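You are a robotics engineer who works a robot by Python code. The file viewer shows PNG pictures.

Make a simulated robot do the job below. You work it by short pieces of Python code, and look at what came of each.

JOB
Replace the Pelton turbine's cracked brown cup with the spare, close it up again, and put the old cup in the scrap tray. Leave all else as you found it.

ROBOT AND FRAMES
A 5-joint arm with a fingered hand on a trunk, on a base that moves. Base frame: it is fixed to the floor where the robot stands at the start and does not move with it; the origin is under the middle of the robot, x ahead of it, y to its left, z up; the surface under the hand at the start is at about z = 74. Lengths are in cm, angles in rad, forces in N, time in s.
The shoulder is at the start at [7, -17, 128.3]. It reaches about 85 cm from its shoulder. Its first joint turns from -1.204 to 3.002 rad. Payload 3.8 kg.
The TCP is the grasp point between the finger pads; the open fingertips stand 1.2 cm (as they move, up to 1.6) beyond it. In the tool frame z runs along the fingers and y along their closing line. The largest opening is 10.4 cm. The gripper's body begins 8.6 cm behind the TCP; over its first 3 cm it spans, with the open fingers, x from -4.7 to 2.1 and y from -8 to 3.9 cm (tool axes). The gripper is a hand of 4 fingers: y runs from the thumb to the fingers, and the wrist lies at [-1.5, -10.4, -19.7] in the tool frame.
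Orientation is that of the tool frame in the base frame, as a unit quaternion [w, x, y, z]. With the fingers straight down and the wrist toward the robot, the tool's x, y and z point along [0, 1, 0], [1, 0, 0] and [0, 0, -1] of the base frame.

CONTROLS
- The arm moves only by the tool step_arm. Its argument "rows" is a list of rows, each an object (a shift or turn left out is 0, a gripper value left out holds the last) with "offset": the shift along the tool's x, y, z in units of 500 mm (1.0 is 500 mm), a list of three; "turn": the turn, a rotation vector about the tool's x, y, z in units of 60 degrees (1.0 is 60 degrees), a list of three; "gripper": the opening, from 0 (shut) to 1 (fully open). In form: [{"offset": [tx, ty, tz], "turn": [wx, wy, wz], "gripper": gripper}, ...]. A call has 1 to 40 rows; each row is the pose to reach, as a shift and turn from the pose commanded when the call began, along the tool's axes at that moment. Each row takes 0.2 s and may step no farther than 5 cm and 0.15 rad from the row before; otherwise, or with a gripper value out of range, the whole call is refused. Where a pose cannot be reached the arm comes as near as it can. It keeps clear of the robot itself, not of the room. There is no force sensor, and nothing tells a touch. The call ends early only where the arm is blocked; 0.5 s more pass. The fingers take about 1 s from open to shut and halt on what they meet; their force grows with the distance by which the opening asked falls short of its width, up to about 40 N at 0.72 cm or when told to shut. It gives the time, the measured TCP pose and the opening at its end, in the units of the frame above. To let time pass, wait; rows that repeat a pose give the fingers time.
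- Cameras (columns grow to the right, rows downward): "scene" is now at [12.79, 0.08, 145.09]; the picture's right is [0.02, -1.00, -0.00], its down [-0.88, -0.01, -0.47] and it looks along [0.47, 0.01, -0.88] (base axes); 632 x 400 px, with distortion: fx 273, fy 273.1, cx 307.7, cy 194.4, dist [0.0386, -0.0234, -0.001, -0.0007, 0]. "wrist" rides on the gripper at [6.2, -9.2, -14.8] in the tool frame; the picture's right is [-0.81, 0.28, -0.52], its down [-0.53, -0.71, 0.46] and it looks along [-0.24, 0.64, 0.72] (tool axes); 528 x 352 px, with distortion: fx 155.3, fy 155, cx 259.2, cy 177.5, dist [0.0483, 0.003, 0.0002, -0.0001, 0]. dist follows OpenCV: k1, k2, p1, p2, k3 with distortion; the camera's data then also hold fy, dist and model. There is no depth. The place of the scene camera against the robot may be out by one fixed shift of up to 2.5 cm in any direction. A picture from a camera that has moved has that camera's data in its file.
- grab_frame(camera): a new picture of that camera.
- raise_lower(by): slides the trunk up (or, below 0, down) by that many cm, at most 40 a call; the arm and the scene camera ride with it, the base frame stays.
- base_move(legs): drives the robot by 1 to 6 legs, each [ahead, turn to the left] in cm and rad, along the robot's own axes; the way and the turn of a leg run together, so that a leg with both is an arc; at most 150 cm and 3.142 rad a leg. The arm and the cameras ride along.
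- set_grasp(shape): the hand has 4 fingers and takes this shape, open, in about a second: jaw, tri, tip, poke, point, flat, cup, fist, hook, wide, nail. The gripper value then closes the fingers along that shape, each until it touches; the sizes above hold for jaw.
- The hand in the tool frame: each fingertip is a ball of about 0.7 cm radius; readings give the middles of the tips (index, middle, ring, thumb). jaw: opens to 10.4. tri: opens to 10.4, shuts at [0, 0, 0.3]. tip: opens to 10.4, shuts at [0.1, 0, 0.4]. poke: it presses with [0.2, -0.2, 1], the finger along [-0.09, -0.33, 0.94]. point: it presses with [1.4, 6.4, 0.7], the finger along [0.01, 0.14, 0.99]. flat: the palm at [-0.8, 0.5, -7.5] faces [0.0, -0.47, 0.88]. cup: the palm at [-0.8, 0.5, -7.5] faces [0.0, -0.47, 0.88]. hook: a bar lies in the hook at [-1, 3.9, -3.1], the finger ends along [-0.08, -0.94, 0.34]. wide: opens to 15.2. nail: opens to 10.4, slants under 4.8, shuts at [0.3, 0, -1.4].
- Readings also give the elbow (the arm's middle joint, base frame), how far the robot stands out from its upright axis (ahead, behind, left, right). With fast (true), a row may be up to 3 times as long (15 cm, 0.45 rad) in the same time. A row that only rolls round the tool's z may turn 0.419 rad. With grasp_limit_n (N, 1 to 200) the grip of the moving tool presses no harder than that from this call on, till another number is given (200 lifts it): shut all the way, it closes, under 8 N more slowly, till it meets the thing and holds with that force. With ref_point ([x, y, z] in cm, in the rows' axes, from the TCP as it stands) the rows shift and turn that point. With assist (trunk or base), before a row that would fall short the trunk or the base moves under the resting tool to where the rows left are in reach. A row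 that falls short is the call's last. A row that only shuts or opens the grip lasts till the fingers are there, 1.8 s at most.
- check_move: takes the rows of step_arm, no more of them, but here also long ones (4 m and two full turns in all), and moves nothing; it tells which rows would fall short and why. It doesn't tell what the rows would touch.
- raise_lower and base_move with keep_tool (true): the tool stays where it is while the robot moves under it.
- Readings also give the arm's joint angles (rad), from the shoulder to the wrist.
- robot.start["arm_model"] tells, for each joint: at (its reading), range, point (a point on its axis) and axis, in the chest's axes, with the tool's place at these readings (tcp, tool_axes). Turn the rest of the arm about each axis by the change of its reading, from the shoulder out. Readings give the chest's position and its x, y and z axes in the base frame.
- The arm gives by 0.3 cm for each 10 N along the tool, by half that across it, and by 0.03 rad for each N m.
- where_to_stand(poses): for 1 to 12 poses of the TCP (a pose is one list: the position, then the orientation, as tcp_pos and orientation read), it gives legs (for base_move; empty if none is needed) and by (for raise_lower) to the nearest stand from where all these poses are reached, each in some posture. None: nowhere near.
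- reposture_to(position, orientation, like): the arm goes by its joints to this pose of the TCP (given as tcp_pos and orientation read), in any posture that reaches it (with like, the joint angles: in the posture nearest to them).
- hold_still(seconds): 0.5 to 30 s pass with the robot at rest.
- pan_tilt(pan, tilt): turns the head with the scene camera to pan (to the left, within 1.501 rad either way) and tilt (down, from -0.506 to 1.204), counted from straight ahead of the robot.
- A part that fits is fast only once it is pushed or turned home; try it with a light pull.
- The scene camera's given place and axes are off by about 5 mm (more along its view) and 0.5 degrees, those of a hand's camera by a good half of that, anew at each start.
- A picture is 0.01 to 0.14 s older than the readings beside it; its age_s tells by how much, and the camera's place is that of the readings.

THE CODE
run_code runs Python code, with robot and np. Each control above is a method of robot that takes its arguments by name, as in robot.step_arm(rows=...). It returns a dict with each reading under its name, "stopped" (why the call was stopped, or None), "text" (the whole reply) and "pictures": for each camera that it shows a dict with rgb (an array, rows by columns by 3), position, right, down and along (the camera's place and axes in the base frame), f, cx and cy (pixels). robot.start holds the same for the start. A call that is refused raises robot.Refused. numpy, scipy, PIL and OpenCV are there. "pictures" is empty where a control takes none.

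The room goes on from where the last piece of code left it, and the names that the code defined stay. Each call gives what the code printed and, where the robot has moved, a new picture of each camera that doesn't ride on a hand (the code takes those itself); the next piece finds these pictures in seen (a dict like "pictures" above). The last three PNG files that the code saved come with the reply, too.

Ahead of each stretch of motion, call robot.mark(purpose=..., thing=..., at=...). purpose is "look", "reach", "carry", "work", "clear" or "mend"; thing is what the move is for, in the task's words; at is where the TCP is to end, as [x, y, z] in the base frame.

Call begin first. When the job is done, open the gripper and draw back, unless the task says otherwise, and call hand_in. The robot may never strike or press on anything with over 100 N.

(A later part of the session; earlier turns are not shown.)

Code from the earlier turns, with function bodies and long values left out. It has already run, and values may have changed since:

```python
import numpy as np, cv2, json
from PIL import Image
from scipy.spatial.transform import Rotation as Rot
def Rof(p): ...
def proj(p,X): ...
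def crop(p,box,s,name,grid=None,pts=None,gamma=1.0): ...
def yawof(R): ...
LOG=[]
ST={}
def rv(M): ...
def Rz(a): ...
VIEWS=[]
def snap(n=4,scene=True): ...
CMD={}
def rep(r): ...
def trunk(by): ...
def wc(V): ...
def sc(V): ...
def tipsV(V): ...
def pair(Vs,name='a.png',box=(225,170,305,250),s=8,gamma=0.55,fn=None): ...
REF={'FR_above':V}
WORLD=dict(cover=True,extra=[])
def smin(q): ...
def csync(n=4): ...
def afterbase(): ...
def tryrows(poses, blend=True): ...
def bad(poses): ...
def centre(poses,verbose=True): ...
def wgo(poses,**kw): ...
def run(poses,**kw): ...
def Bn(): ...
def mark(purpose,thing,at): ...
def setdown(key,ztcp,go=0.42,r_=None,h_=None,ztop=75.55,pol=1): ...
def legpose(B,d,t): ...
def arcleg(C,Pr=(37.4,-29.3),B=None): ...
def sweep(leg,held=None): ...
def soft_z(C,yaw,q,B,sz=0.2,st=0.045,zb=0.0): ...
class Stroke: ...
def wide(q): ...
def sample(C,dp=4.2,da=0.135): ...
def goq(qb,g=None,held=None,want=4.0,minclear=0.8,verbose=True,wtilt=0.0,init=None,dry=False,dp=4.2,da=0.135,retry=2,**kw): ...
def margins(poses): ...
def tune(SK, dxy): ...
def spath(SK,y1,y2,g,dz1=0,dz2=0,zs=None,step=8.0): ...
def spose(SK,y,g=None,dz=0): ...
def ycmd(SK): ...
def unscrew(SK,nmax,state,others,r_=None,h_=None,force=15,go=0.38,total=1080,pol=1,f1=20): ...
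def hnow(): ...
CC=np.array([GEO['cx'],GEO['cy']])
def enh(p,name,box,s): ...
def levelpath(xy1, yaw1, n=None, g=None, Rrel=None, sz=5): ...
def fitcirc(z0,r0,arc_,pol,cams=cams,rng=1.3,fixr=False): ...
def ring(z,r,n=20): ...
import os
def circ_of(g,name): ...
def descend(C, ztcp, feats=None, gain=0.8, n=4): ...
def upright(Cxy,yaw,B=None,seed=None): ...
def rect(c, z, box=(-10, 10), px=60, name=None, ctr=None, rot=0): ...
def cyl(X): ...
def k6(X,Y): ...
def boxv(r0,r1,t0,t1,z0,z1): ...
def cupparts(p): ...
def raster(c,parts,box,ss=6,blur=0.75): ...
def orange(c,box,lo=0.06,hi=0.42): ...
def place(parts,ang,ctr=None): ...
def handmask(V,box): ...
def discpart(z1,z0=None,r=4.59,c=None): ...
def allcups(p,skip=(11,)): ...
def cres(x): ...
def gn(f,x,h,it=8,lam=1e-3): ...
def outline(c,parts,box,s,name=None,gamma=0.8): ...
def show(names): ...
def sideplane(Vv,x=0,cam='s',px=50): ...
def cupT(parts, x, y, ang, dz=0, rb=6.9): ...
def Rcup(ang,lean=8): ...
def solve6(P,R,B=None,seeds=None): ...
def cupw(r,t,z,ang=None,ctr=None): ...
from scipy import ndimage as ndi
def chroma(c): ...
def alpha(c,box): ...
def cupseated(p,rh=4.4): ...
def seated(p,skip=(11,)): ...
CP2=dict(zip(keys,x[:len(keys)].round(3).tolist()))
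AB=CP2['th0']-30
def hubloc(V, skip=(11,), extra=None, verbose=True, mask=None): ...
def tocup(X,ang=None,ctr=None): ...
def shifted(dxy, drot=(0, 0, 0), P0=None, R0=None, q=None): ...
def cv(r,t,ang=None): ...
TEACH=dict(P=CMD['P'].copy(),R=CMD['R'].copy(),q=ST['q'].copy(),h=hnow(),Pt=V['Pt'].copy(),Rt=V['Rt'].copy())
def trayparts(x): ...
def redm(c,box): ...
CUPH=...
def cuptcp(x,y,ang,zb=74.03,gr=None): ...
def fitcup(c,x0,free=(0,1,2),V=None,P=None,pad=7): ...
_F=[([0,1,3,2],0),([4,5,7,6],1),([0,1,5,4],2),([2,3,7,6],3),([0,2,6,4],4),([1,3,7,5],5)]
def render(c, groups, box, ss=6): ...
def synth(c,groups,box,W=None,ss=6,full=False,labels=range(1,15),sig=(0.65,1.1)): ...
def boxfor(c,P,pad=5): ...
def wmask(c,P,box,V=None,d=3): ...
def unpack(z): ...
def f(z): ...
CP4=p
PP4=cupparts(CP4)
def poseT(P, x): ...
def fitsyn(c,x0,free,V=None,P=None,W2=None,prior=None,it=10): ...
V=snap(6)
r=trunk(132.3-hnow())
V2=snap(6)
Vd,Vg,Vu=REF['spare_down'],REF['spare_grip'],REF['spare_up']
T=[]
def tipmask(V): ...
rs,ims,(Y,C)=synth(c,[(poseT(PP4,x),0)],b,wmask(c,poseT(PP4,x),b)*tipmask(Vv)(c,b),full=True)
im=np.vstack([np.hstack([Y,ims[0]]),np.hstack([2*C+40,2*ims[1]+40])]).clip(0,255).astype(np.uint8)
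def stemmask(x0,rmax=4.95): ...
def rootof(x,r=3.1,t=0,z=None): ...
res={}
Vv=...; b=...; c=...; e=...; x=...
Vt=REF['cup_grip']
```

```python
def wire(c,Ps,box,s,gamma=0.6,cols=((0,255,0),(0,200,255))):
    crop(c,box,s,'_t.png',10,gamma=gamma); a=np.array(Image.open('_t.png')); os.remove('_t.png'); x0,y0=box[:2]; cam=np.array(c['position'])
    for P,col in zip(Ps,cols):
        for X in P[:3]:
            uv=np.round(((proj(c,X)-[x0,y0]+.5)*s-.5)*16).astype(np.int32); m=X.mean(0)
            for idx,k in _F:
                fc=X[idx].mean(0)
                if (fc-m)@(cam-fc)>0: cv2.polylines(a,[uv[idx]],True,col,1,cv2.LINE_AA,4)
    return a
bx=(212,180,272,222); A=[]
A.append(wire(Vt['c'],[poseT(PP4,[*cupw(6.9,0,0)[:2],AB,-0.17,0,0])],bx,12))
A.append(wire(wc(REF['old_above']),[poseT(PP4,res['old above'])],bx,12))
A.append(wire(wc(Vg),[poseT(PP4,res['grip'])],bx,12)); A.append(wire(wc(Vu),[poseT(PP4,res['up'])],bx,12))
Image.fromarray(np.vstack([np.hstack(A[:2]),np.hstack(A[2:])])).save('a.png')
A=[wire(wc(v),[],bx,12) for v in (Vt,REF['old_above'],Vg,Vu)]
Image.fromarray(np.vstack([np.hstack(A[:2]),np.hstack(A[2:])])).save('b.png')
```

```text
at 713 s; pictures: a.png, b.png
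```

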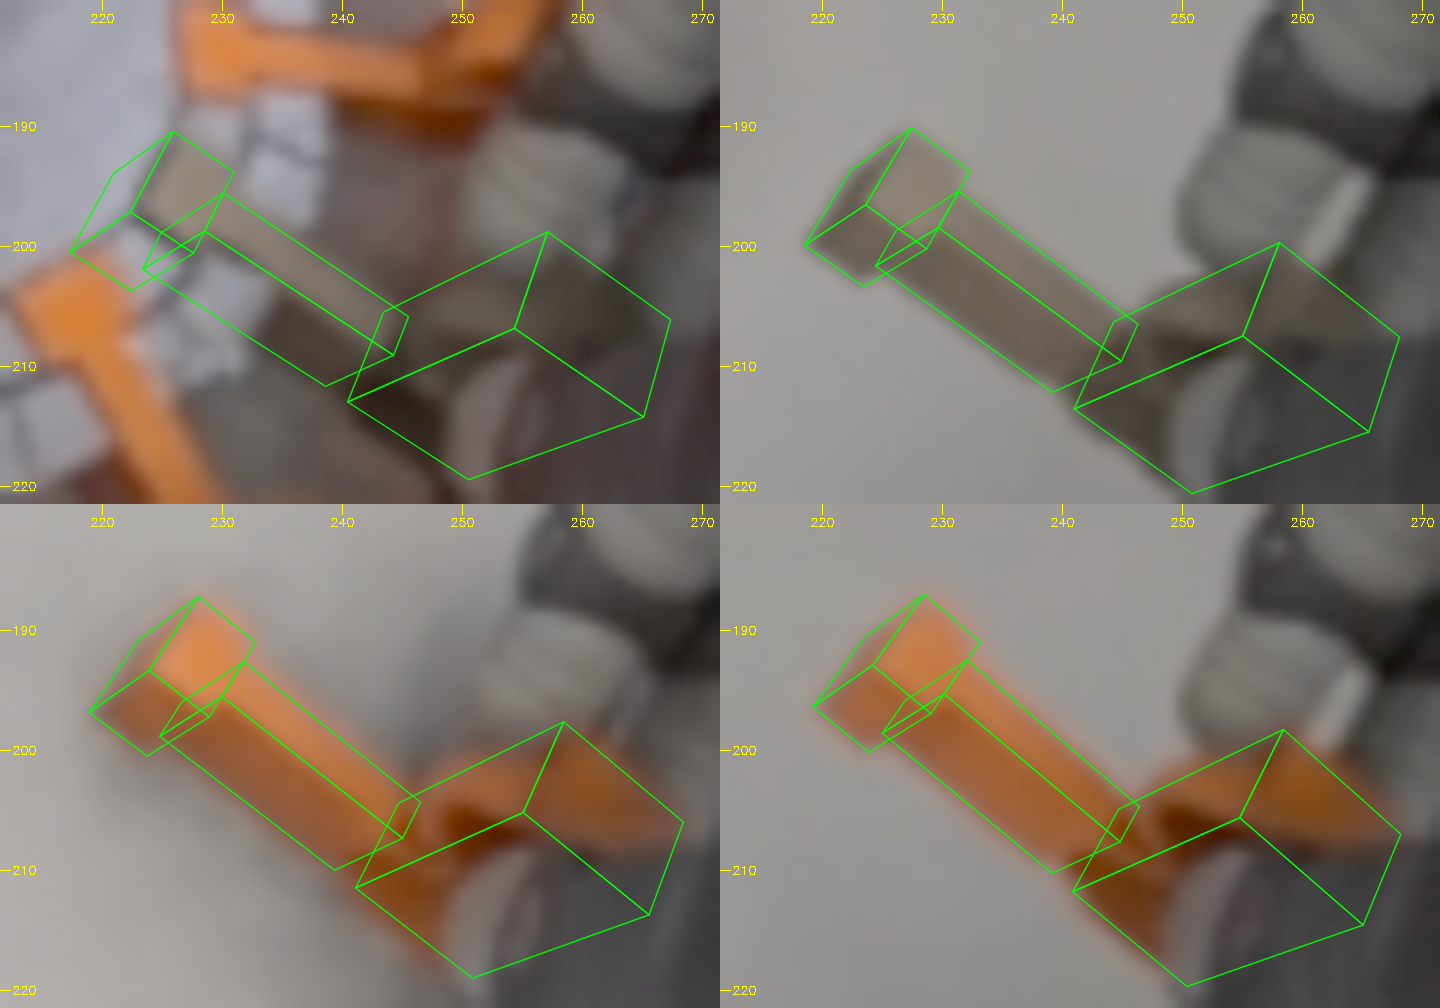

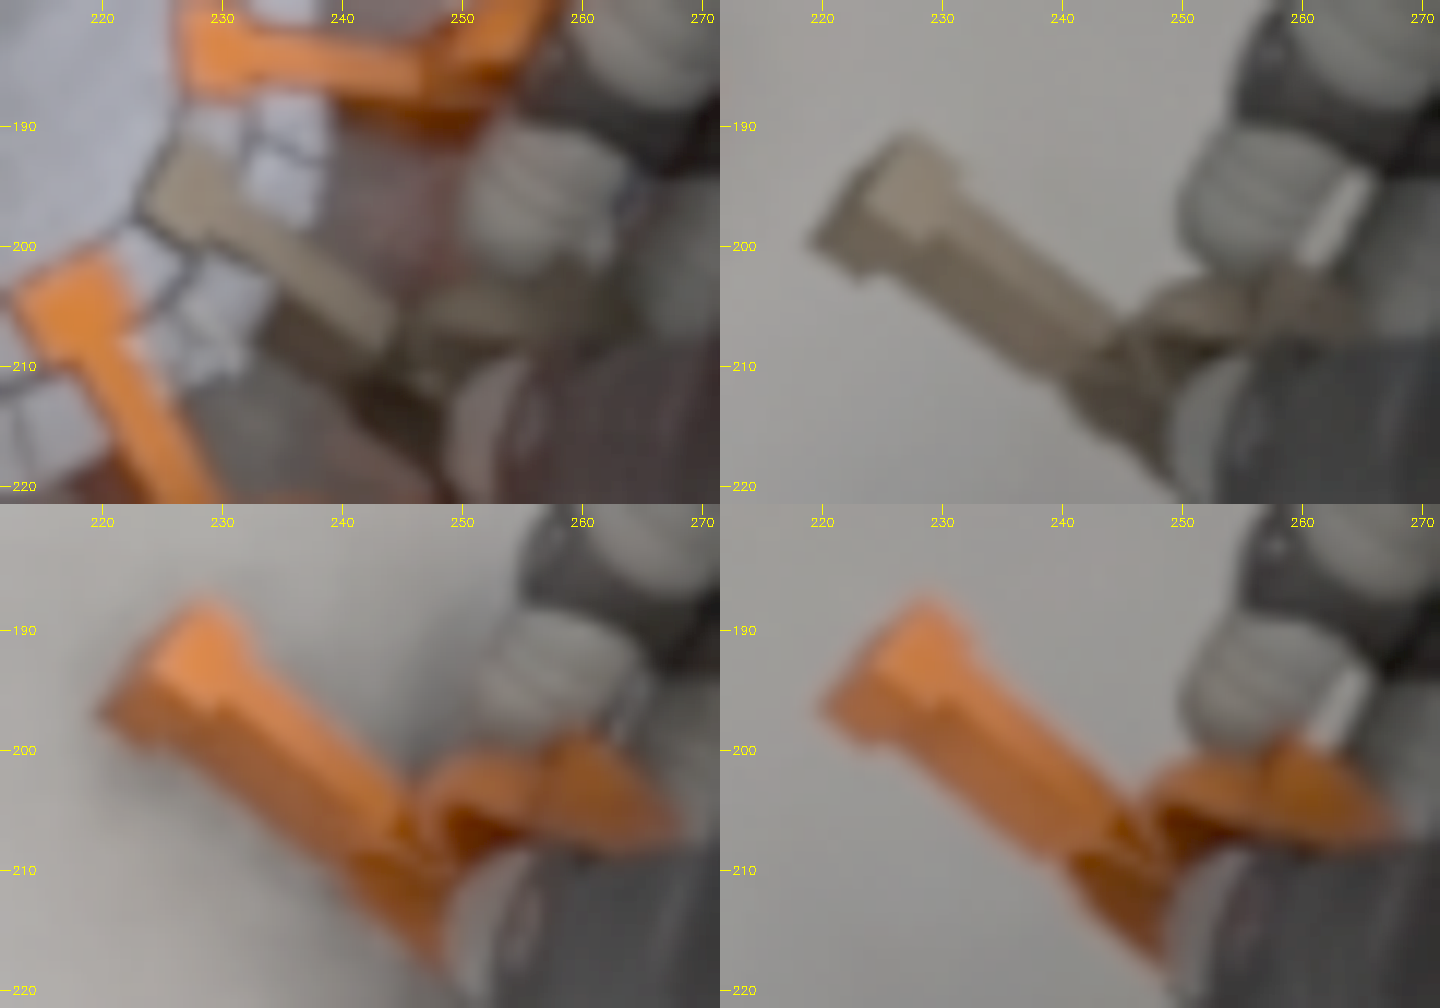

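```python
CT=np.array([(np.array(v['w']['position'])-v['P'])@v['R'] for v in VIEWS]); RT=[v['R'].T@Rof(wc(v)).T for v in VIEWS]
print(CT.mean(0),CT.std(0)); print(CT[-14:].round(2))
Rm=Rot.from_matrix(np.array(RT)).mean().as_matrix(); print(np.array([rv(k@Rm.T) for k in RT]).std(0))
CTm=np.mean([(np.array(wc(v)['position'])-v['P'])@v['R'] for v in VIEWS],0); print(CTm)
def toolof(c):
    R=Rof(c).T@Rm.T; return np.array(c['position'])-R@CTm,R
def intool(c,X): P,R=toolof(c); return (X-P)@R
for nm,Vv in (('down',Vd),('grip',Vg),('up',Vu),('old down',REF['old_down']),('old above',REF['old_above'])):
    c=wc(Vv); print(nm,intool(c,rootof(res[nm])).round(2),intool(c,rootof(res[nm],4.4)).round(2),intool(c,rootof(res[nm],6.9,.3,85.11)).round(2),'TCP by cam',toolof(c)[0],'read',Vv['P'])
c=Vt['c']; print('taught',intool(c,cupw(3.1,0,82.0)).round(2),intool(c,cupw(4.4,0,82.0)).round(2),intool(c,cupw(6.9,.3,84.94)).round(2),tocup(toolof(c)[0]))
```

```text
[  6.207  -9.263 -14.877] [0.09  0.096 0.087]
[[  6.35  -9.26 -14.77]
 [  6.21  -9.38 -14.77]
 [  6.27  -9.32 -14.9 ]
 [  6.2   -9.44 -14.82]
 [  6.24  -9.41 -14.83]
 [  6.03  -9.28 -14.84]
 [  6.09  -9.38 -14.77]
 [  6.32  -9.12 -14.77]
 [  6.19  -9.23 -14.76]
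 [  6.12  -8.98 -15.02]
 [  6.23  -9.23 -14.74]
 [  6.08  -9.12 -14.69]
 [  6.29  -9.36 -14.82]
 [  6.34  -9.35 -14.89]]
[0.001 0.001 0.002]
[  6.402  -9.219 -14.715]
down [ 4.13 -0.47  2.12] [ 2.84 -0.45  2.28] [ 0.01 -0.12 -0.34] TCP by cam [ 65.132 -15.086  76.744] read [ 64.89 -15.1   76.89]
grip [4.09 0.19 2.08] [2.8  0.08 2.24] [-0.04  0.17 -0.38] TCP by cam [ 64.828 -15.11   76.699] read [ 64.94 -15.08  76.76]
up [4.06 0.28 2.15] [2.78 0.13 2.31] [-0.07  0.11 -0.31] TCP by cam [ 64.824 -15.167  92.048] read [ 64.96 -15.15  92.04]
old down [ 3.93 -0.01  2.27] [ 2.64 -0.08  2.43] [-0.21  0.08 -0.18] TCP by cam [ 66.307 -22.608  76.879] read [ 66.29 -22.63  77.01]
old above [ 3.95 -0.06  2.29] [ 2.66 -0.12  2.45] [-0.2   0.08 -0.15] TCP by cam [ 66.27  -22.668  90.366] read [ 66.27 -22.85  90.47]
taught [ 4.06 -0.18  2.29] [ 2.77 -0.17  2.45] [-0.07  0.14 -0.16] [ 6.853  0.157 84.768]
at 713 s; pictures: none, as the robot has not moved
```

```python
def inhand(c,x):
    # pose of the cup's frame (origin: hub axis, z=0 at its underside) in the tool frame
    P,R=toolof(c); o=rootof(x,-0.07,0); Rc=Rz(np.radians(x[2]))@Rot.from_rotvec([np.radians(x[4]),np.radians(x[5]),0]).as_matrix()
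    return R.T@(o-P),R.T@Rc
x=res['up'].copy(); x[3]+=0.03
for k in range(2): x,e,b=fitsyn(wc(Vu),x,(0,1,2),None,W2=stemmask(x))
IH=inhand(wc(Vu),x); print(x,IH)
ZB=82.0
def slotpose(IH,dz=0):
    R=Rz(np.radians(AB))@IH[1].T; return np.r_[CC,ZB+dz]-R@IH[0],R
def cuperr(c,IH):
    P,R=toolof(c); o=P+R@IH[0]; Rc=R@IH[1]
    a,b_=tocup(o+Rc@[3.15,0,0]),tocup(o+Rc@[4.4,0,0])
    return a-[3.15,0,ZB],np.degrees(rv(Rz(-np.radians(AB))@Rc))
Pi,Ri=slotpose(IH); xi=solve6(Pi-cv(0.05,0.03),Ri)[0]; print(tocup(Pi),xi,np.degrees(yawof(Ri)))
mark('carry','spare cup',Pi)
r=goq(xi[:5],held=CUPH,dp=3.5,want=3.0,verbose=False)
def heldmask(c,box):
    xx,yy=np.meshgrid(np.arange(box[0],box[2]),np.arange(box[1],box[3])); P,R=toolof(c); o=P+R@IH[0]; Rc=R@IH[1]
    parts=[(X-[-0.07,0,CP4['zb']])@Rc.T+o for X in PP4]; return ~ndi.binary_dilation(raster(c,parts,box,2,0)>0,iterations=3)
V=snap(6); REF['ins_above']=V; c=hubloc(V,mask=heldmask,verbose=False); print(cuperr(c,IH),tocup(toolof(c)[0]),'cmd',tocup(CMD['P']))
pair([Vu,V],box=(190,175,275,235),s=8,gamma=0.6)
```

```text
[ 64.733 -15.311 -37.067   7.28    0.      0.   ] (array([7.196, 0.591, 1.739]), array([[-0.987, -0.107, -0.121],
       [-0.107,  0.994, -0.006],
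       [ 0.12 ,  0.007, -0.993]]))
[ 6.956  0.17  84.597] [ -0.897   1.82    2.068  -0.339   1.418 123.738] 75.67755921727229
t 716.9 P [47.87 -4.62 93.07] yaw 75.6 err [-0.089 -0.049 -0.04 ] [-0.002 -0.003 -0.002] q [-0.895  1.822  2.073 -0.347  1.421] h 132.21 g 0.78
(array([-0.025,  0.066,  8.456]), array([-0.025, -0.249, -0.264])) [ 6.92  0.22 93.07] cmd [ 6.906  0.14  93.11 ]
at 717 s; pictures: scene, a.png
```

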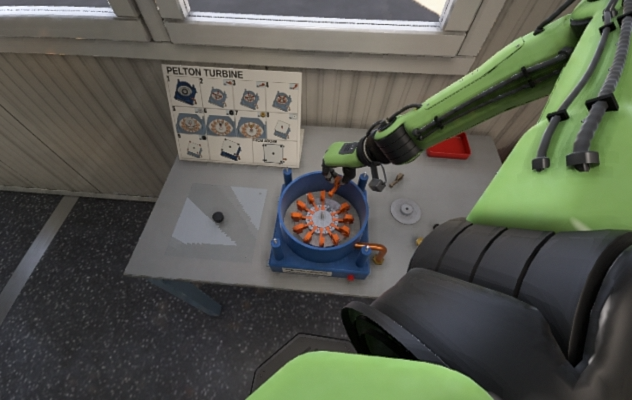

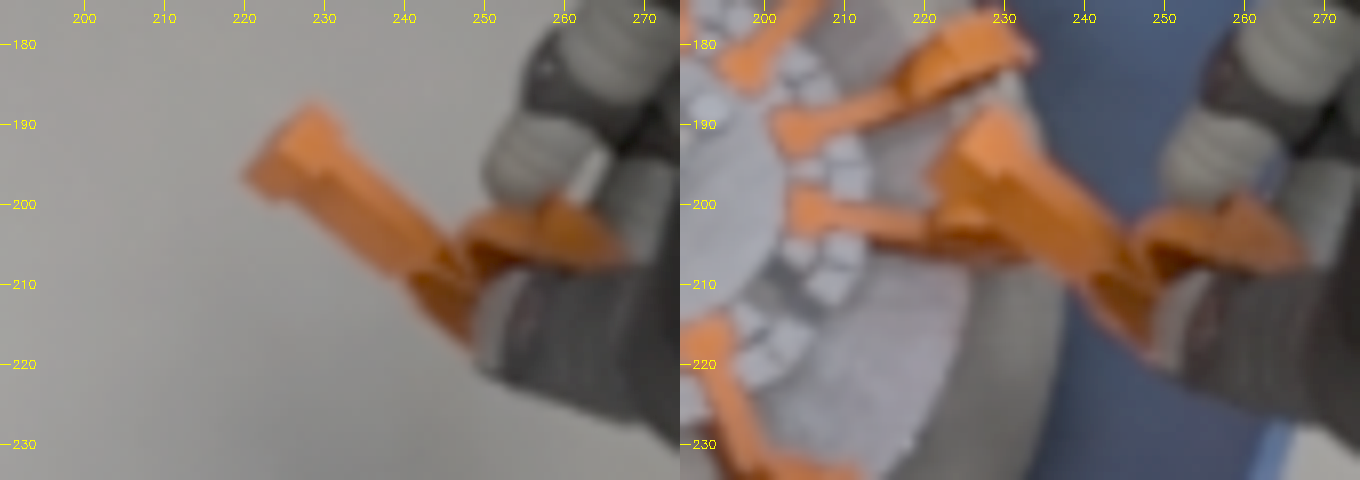

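```python
def look(key,n=6,show=True):
    V=snap(n); REF[key]=V; c=hubloc(V,mask=heldmask,verbose=False); e,er=cuperr(c,IH); V['e']=e
    print(key,'root err',e.round(3),'rot',er.round(2),'TCP',tocup(toolof(c)[0]),'cmd',tocup(CMD['P']),'read',tocup(ST['P']),'h',ST['chest'][2],'g',ST['g'])
    if show:
        P,R=toolof(c); o=P+R@IH[0]; Rc=R@IH[1]; parts=[(X-[-0.07,0,CP4['zb']])@Rc.T+o for X in PP4]
        slot=place([X+[0.07,0,0] for X in (boxv(CP4['r0'],CP4['r1'],-.49,.49,83.28,83.29),boxv(CP4['r1'],4.33,-.23,.23,83.28,83.29))],AB)
        bx=(205,175,265,225); Image.fromarray(np.hstack([wire(c,[],bx,13),wire(c,[parts[:2],slot],bx,13)])).save('a.png')
        cc=sc(V); u=proj(cc,cupw(4.5,0,84))[0]; x_,y_=int(u[0]),int(u[1]); crop(cc,(x_-25,y_-25,x_+25,y_+20),16,'b.png',10,gamma=0.7)
    return V,e,er
e,er=cuperr(c,IH)
r=trunk(1.72-e[2]); csync(); rep(r)
V,e,er=look('ins1')
```

```text
t 718.3 P [48.05 -4.58 86.47] yaw 75.7 err [ 0.091 -0.009  0.096] [ 0.    -0.001  0.   ] q [-0.895  1.826  2.07  -0.344  1.424] h 125.59 g 0.78
ins1 root err [0.006 0.13  1.919] rot [-0.02 -0.22 -0.24] TCP [ 6.953  0.285 86.53 ] cmd [ 6.921  0.22  86.432] read [ 6.994  0.163 86.47 ] h 125.59 g 0.78
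at 718 s; pictures: scene, a.png, b.png
```

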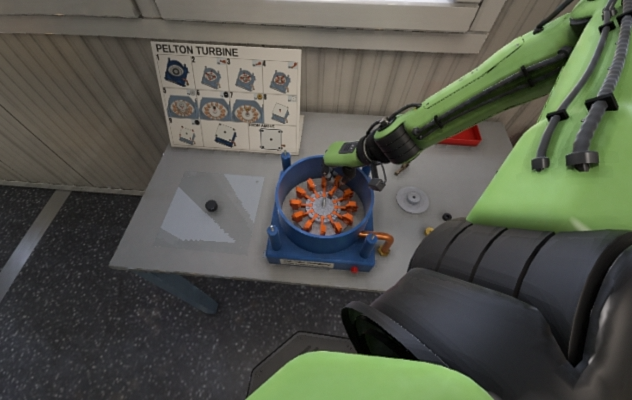

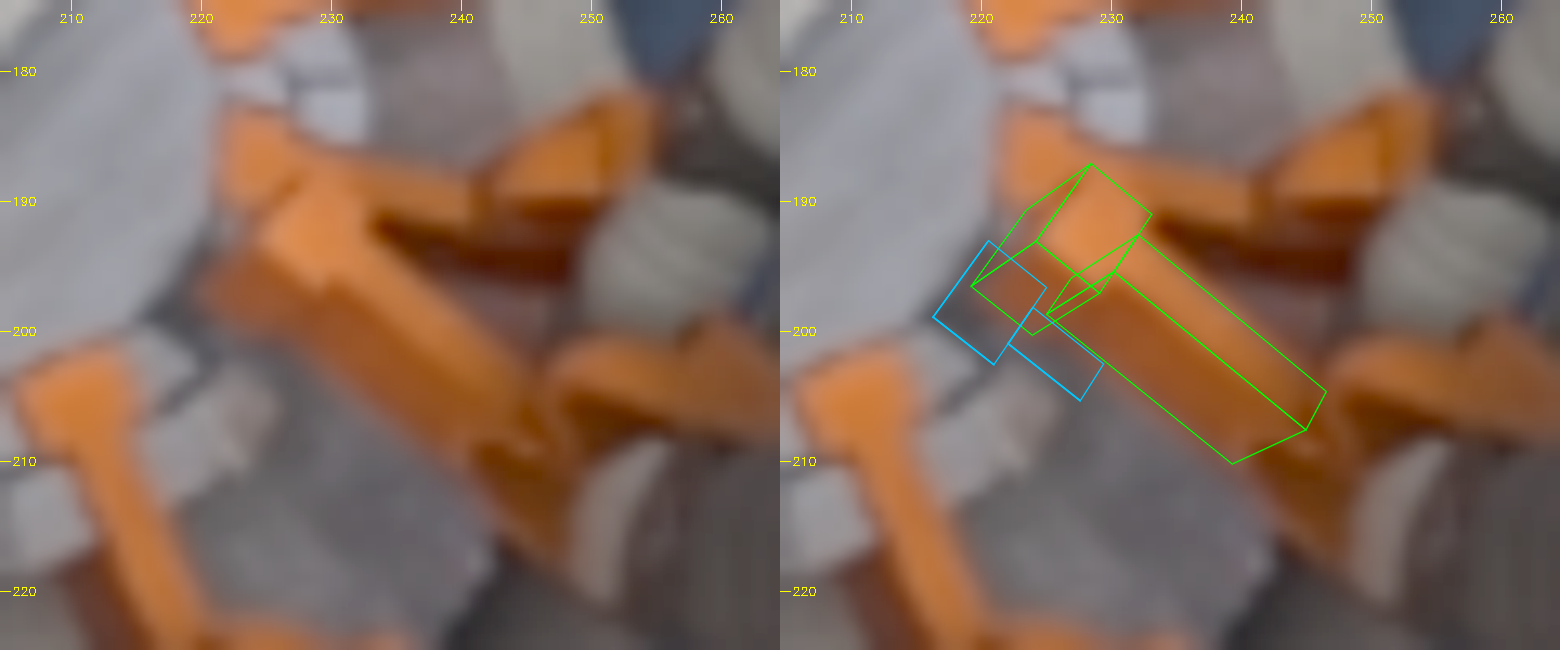

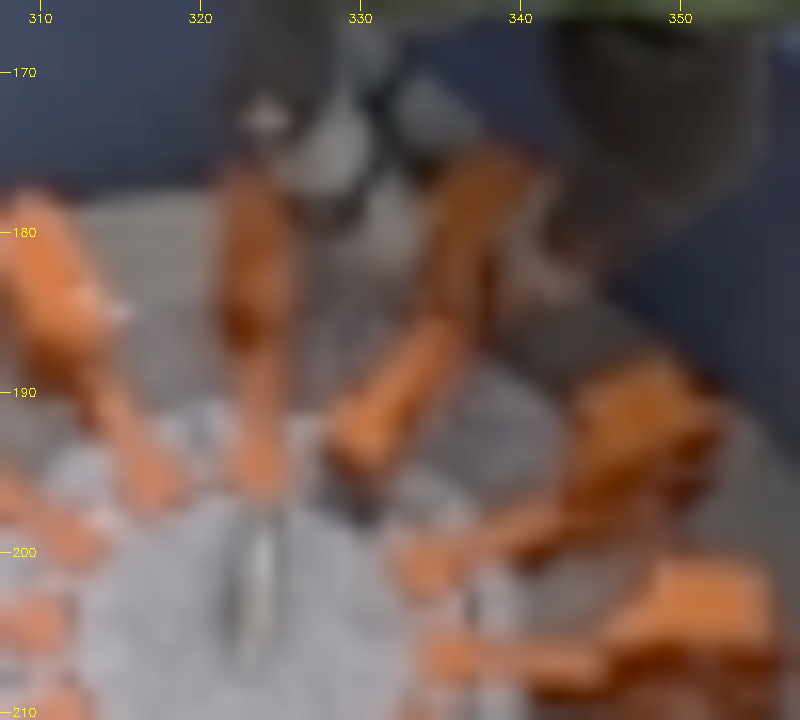

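```python
for i,Vv in enumerate(VIEWS):
    if i>=123 and 'box' in Vv: print(i,tocup(toolof(Vv['c'])[0]).round(3),Vv['q'])
def scenechk(V,IH):
    cc=sc(V); S=seated(CP2); box=boxfor(cc,S,4); A=alpha(cc,box); P,R=toolof(V['c']); o=P+R@IH[0]; Rc=R@IH[1]
    def held(d): return [(X-[-0.07,0,CP4['zb']])@Rc.T+o+cv(d[0],d[1]) for X in PP4]
    xx,yy=np.meshgrid(np.arange(box[0],box[2]),np.arange(box[1],box[3])); T=proj(cc,P+V['tips'][[0,1,3]]@R.T); M=np.ones(xx.shape)
    for t in T: M*=np.hypot(xx-t[0],yy-t[1])>4.5
    M*=~ndi.binary_dilation(raster(cc,held([0,0])[2:],box,2,0)>0,iterations=1)
    def cam(d): k=dict(cc); k['position']=cc['position']+d; return k
    f=lambda d:((raster(cam(d[:3]),S+held(d[3:5]),box,6,0.9)-A)*M).ravel()
    d,e=gn(lambda d:np.r_[f(d),d[2]*1.0],[0.08,-0.26,0,0,0],np.full(5,.04),10); print('scene: cam shift',d[:3],'held cup off by (r,t)',d[3:5]); return cam(d[:3]),held(d[3:5])
k,H=scenechk(V,IH); u=proj(k,cupw(4.5,0,84))[0]; x_,y_=int(u[0]),int(u[1]); outline(k,seated(CP2)+H,(x_-25,y_-25,x_+25,y_+20),16,'a.png')
```

```text
123 [ 6.82   0.366 92.707] [-0.895  1.836  2.115 -0.45   1.522]
124 [ 6.785  0.415 86.428] [-0.894  1.838  2.115 -0.452  1.522]
125 [ 6.833  0.193 86.243] [-0.895  1.827  2.115 -0.452  1.511]
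126 [ 6.861  0.173 84.798] [-0.895  1.824  2.114 -0.45   1.51 ]
127 [ 6.853  0.157 84.768] [-0.895  1.824  2.114 -0.45   1.508]
128 [ 6.828  0.205 86.387] [-0.895  1.826  2.115 -0.454  1.511]
129 [ 6.849  0.153 93.685] [-0.895  1.824  2.115 -0.452  1.51 ]
137 [ 6.92  0.22 93.07] [-0.895  1.822  2.073 -0.347  1.421]
138 [ 6.953  0.285 86.53 ] [-0.895  1.826  2.07  -0.344  1.424]
scene: cam shift [ 0.09  -0.268 -0.021] held cup off by (r,t) [ 0.196 -0.022]
at 718 s; pictures: a.png
```

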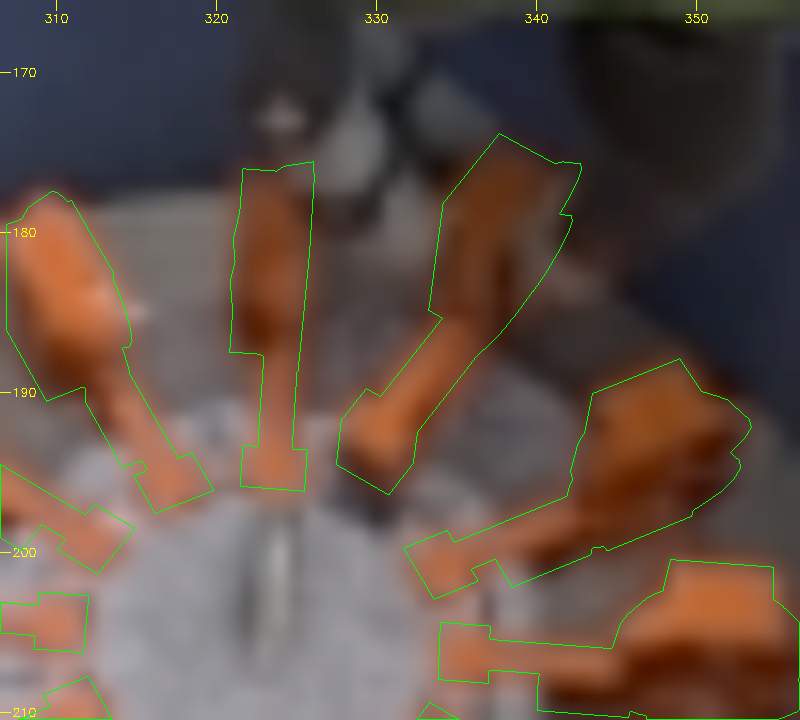

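```python
P1,R1,_=shifted(cv(-0.01,-0.115)); r=run([(P1,R1)]); rep(r)
V,e,er=look('ins2')
```

```text
t 718.8 P [47.86 -4.58 86.34] yaw 75.6 err [-0.092  0.025  0.001] [ 0.001 -0.001 -0.002] q [-0.897  1.82   2.073 -0.347  1.419] h 125.42 g 0.78
ins2 root err [-0.055  0.004  1.758] rot [-0.02 -0.17 -0.28] TCP [ 6.893  0.157 86.366] cmd [ 6.911  0.105 86.339] read [ 6.816  0.097 86.34 ] h 125.42 g 0.78
at 719 s; pictures: scene, a.png, b.png
```

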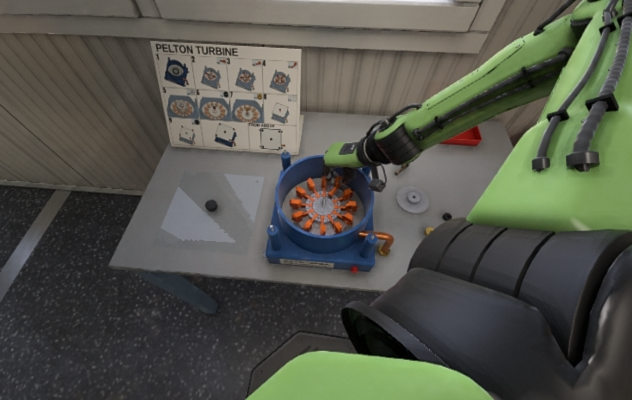

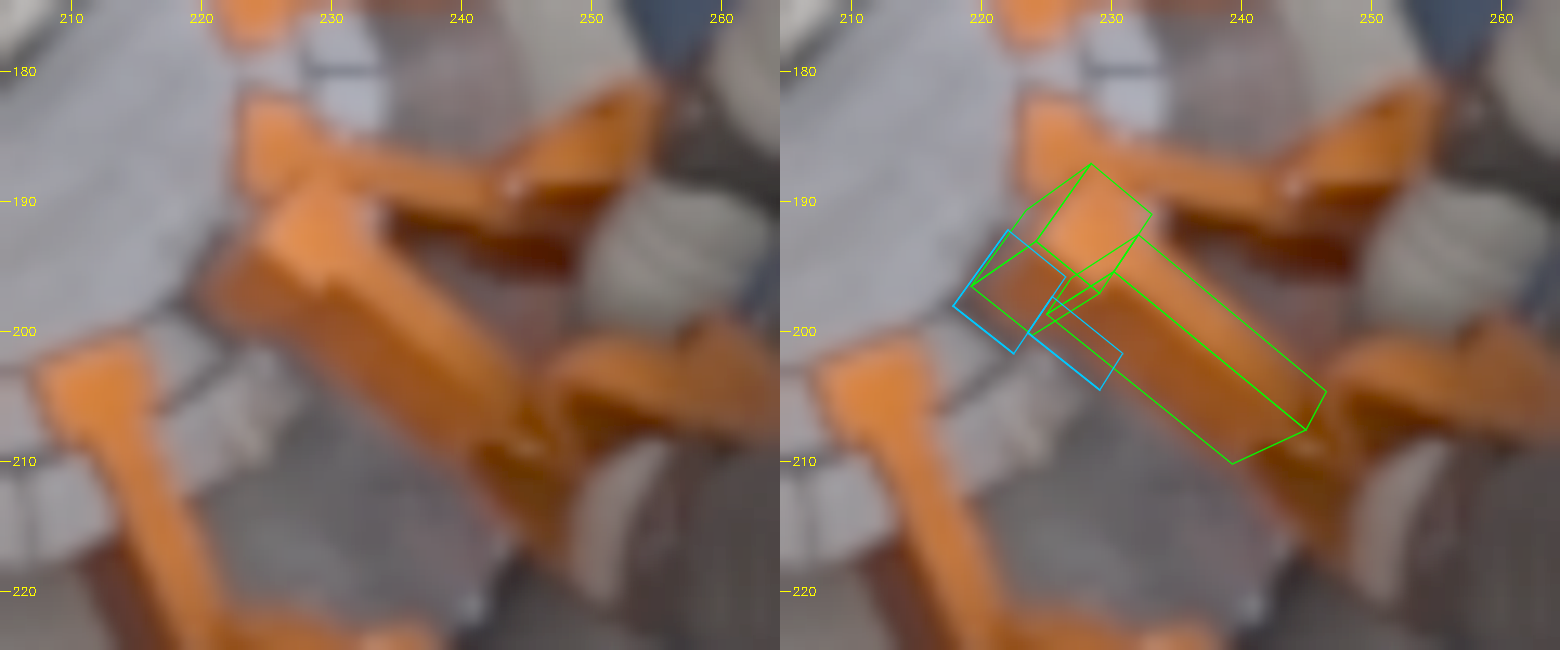

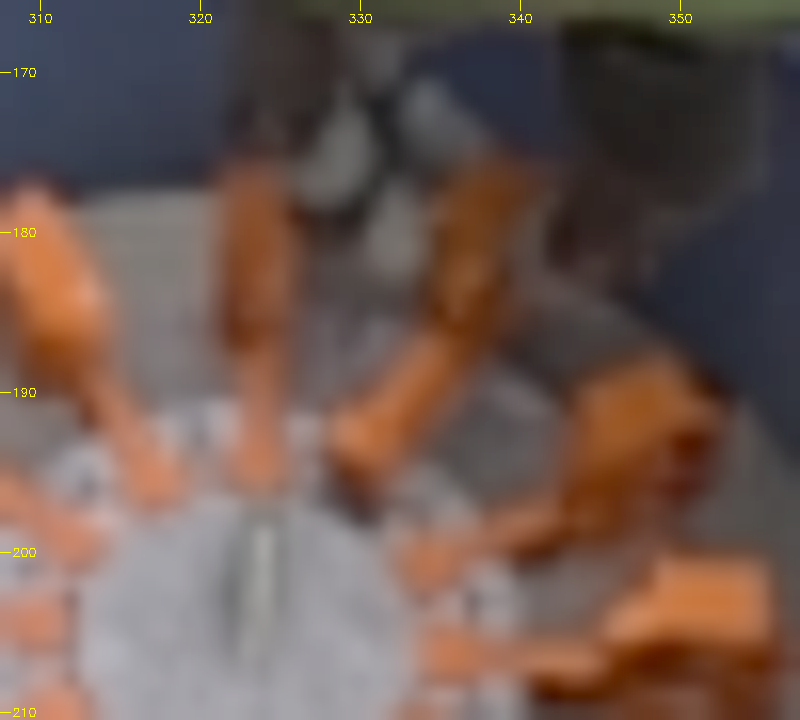

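```python
mark('work','spare cup',Pi)
r=trunk(-0.85); csync(); rep(r)
V,e,er=look('ins3'); print(ST['tips'])
```

```text
t 719.5 P [48.07 -4.71 85.44] yaw 75.6 err [ 0.118 -0.105 -0.049] [ 0.001 -0.001 -0.002] q [-0.897  1.82   2.072 -0.346  1.419] h 124.56 g 0.78
ins3 root err [0.012 0.038 0.873] rot [ 0.01 -0.06 -0.3 ] TCP [ 6.966  0.188 85.475] cmd [ 6.957  0.099 85.505] read [ 7.058  0.049 85.44 ] h 124.56 g 0.78
[[ 0.86  1.22  0.38]
 [-0.88  1.07  0.4 ]
 [-2.49 -0.36 -6.57]
 [ 0.16 -1.13  0.28]]
at 720 s; pictures: scene, a.png, b.png
```

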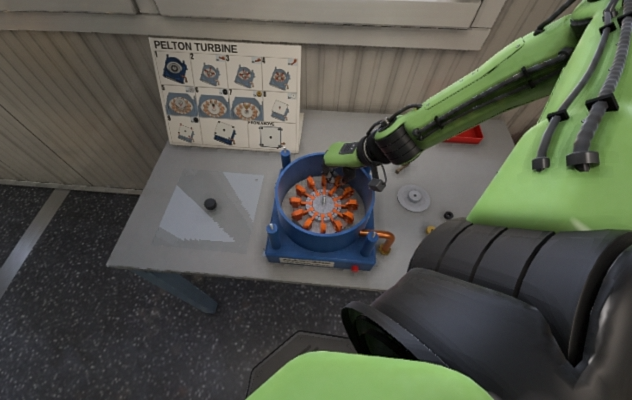

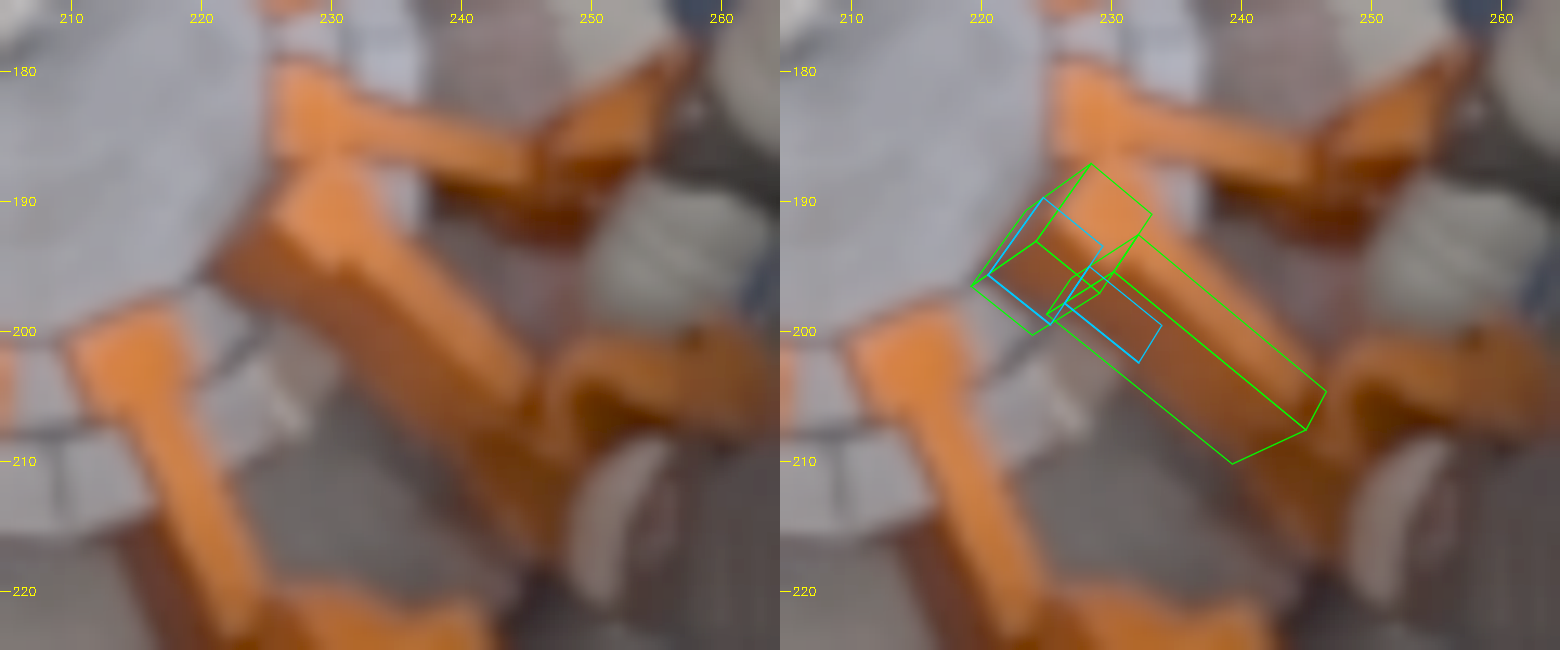

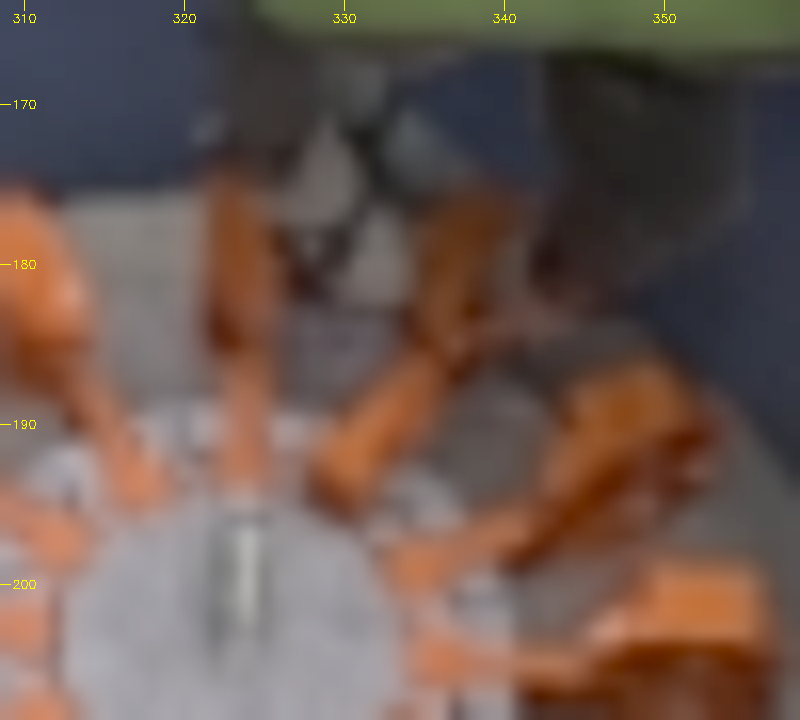

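```python
Va,Vb=REF['ins2'],REF['ins3']; bx=(212,180,272,225)
def parts_of(c,IH):
    P,R=toolof(c); o=P+R@IH[0]; Rc=R@IH[1]; return [(X-[-0.07,0,CP4['zb']])@Rc.T+o for X in PP4]
A=[wire(v['c'],[],bx,13,gamma=0.5) for v in (Va,Vb)]; B_=[wire(v['c'],[parts_of(v['c'],IH)],bx,13,gamma=0.5) for v in (Va,Vb)]
Image.fromarray(np.vstack([np.hstack(A),np.hstack(B_)])).save('a.png')
T=[]
for v in (Va,Vb):
    k,H=scenechk(v,IH); u=proj(k,cupw(4.5,0,84))[0]; x_,y_=int(u[0]),int(u[1]); bb=(x_-18,y_-20,x_+18,y_+12)
    T.append(np.vstack([wire(k,[],bb,18,gamma=0.6),wire(k,[parts_of(v['c'],IH)],bb,18,gamma=0.6)]))
Image.fromarray(np.hstack(T)).save('b.png')
```

```text
scene: cam shift [ 0.001 -0.289  0.149] held cup off by (r,t) [ 0.269 -0.056]
scene: cam shift [-0.071 -0.297  0.289] held cup off by (r,t) [0.262 0.056]
at 720 s; pictures: a.png, b.png
```

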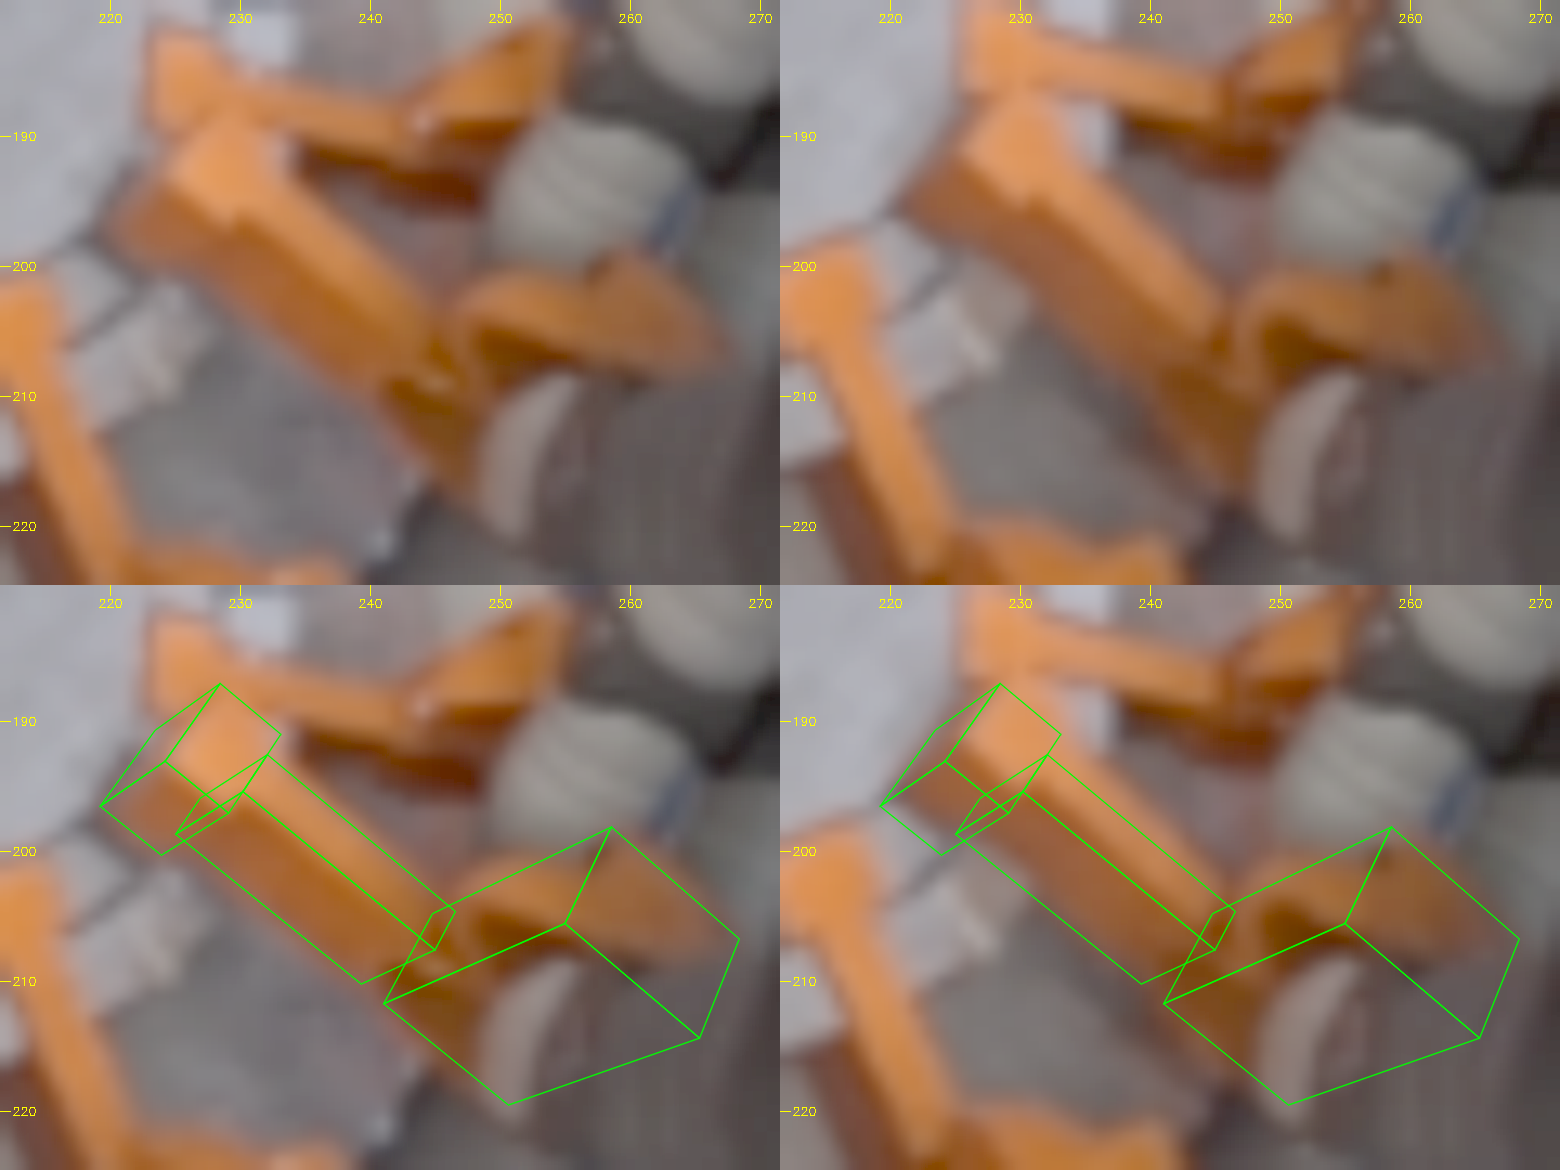

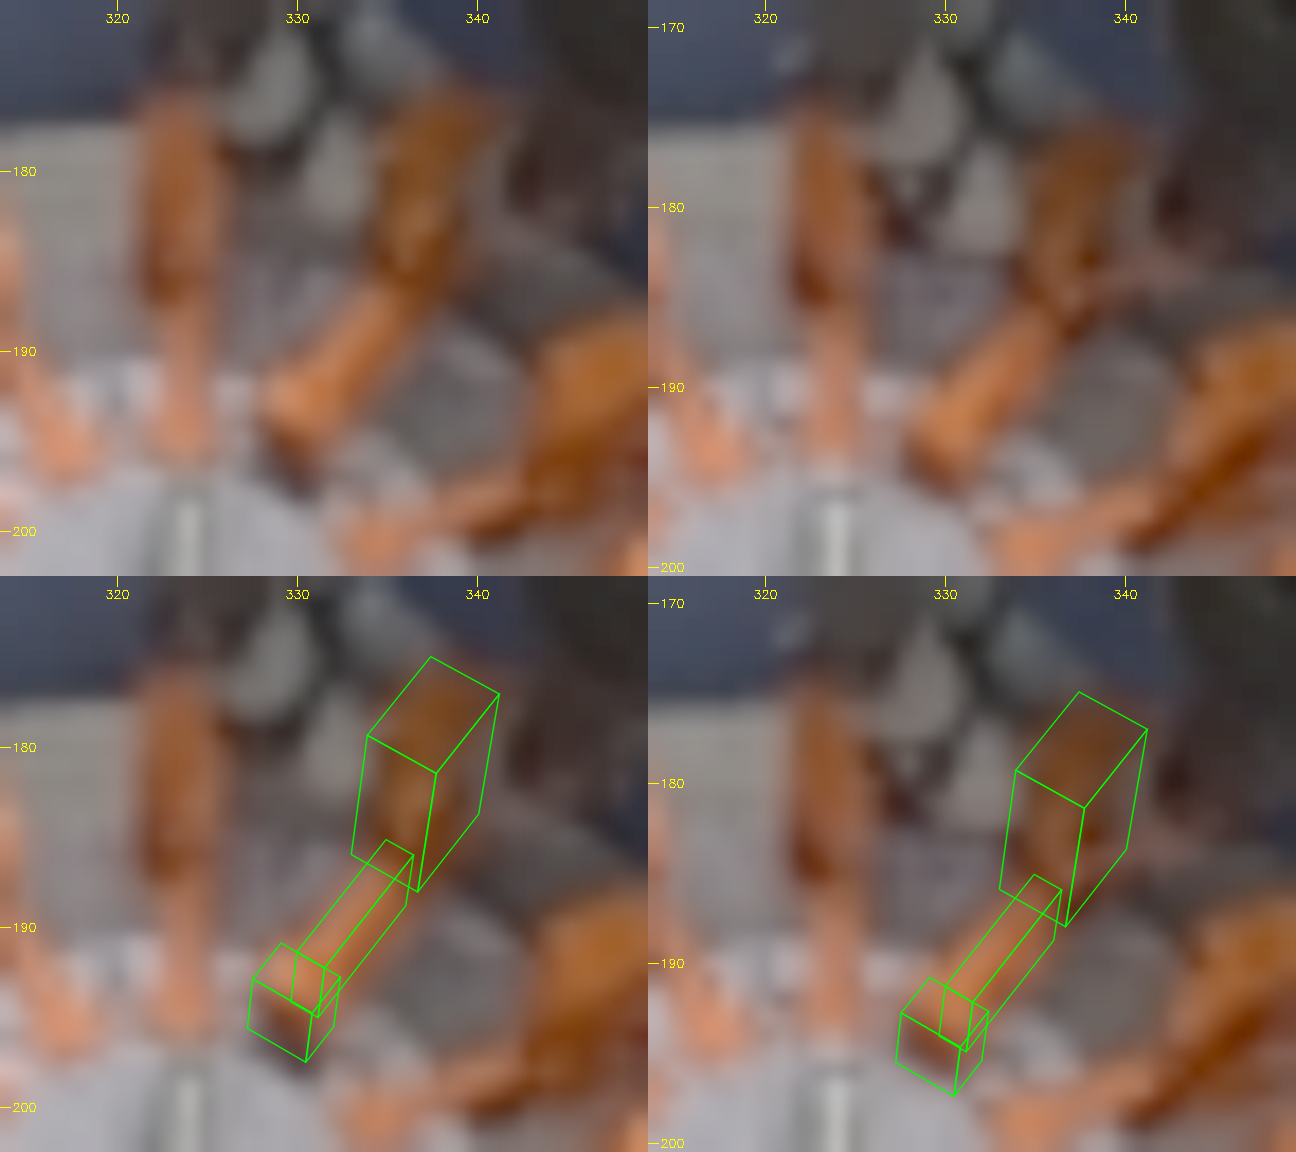

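```python
def slotview(c,z=83.28,rr=(2.0,6.0),tt=(-1.5,2.0),px=110,gamma=0.7,ang=None,grid=True):
    rs=rr[0]+(np.arange(int((rr[1]-rr[0])*px))+.5)/px; ts=tt[1]-(np.arange(int((tt[1]-tt[0])*px))+.5)/px
    T,Rr=np.meshgrid(ts,rs,indexing='ij'); X=np.c_[Rr.ravel(),T.ravel(),np.full(T.size,z)]@Rz(np.radians(AB if ang is None else ang)).T+np.r_[CC,0]
    uv=proj(c,X).reshape(T.shape+(2,)).astype(np.float32); a=cv2.remap(c['rgb'],uv[...,0],uv[...,1],cv2.INTER_LANCZOS4); a=np.ascontiguousarray((255*(a/255.)**gamma).astype(np.uint8))
    def p(r,t): return (int((r-rr[0])*px),int((tt[1]-t)*px))
    if grid:
        o=[(4.4,-.23),(3.51,-.23),(3.51,-.49),(2.78,-.49),(2.78,.49),(3.51,.49),(3.51,.23),(4.4,.23)]
        for q in o: cv2.circle(a,p(*q),2,(0,255,0),-1)
    return a
ks=['ins_above','ins1','ins2','ins3','cup_lift','cup_grip']
T=[slotview(REF[k]['c']) for k in ks]+[slotview(REF['ins3']['c'],ang=AB+a) for a in (-30,-60,-90)]
Image.fromarray(np.vstack([np.hstack(T[i:i+3]) for i in (0,3,6)])).save('a.png')
```

```text
at 720 s; pictures: a.png
```

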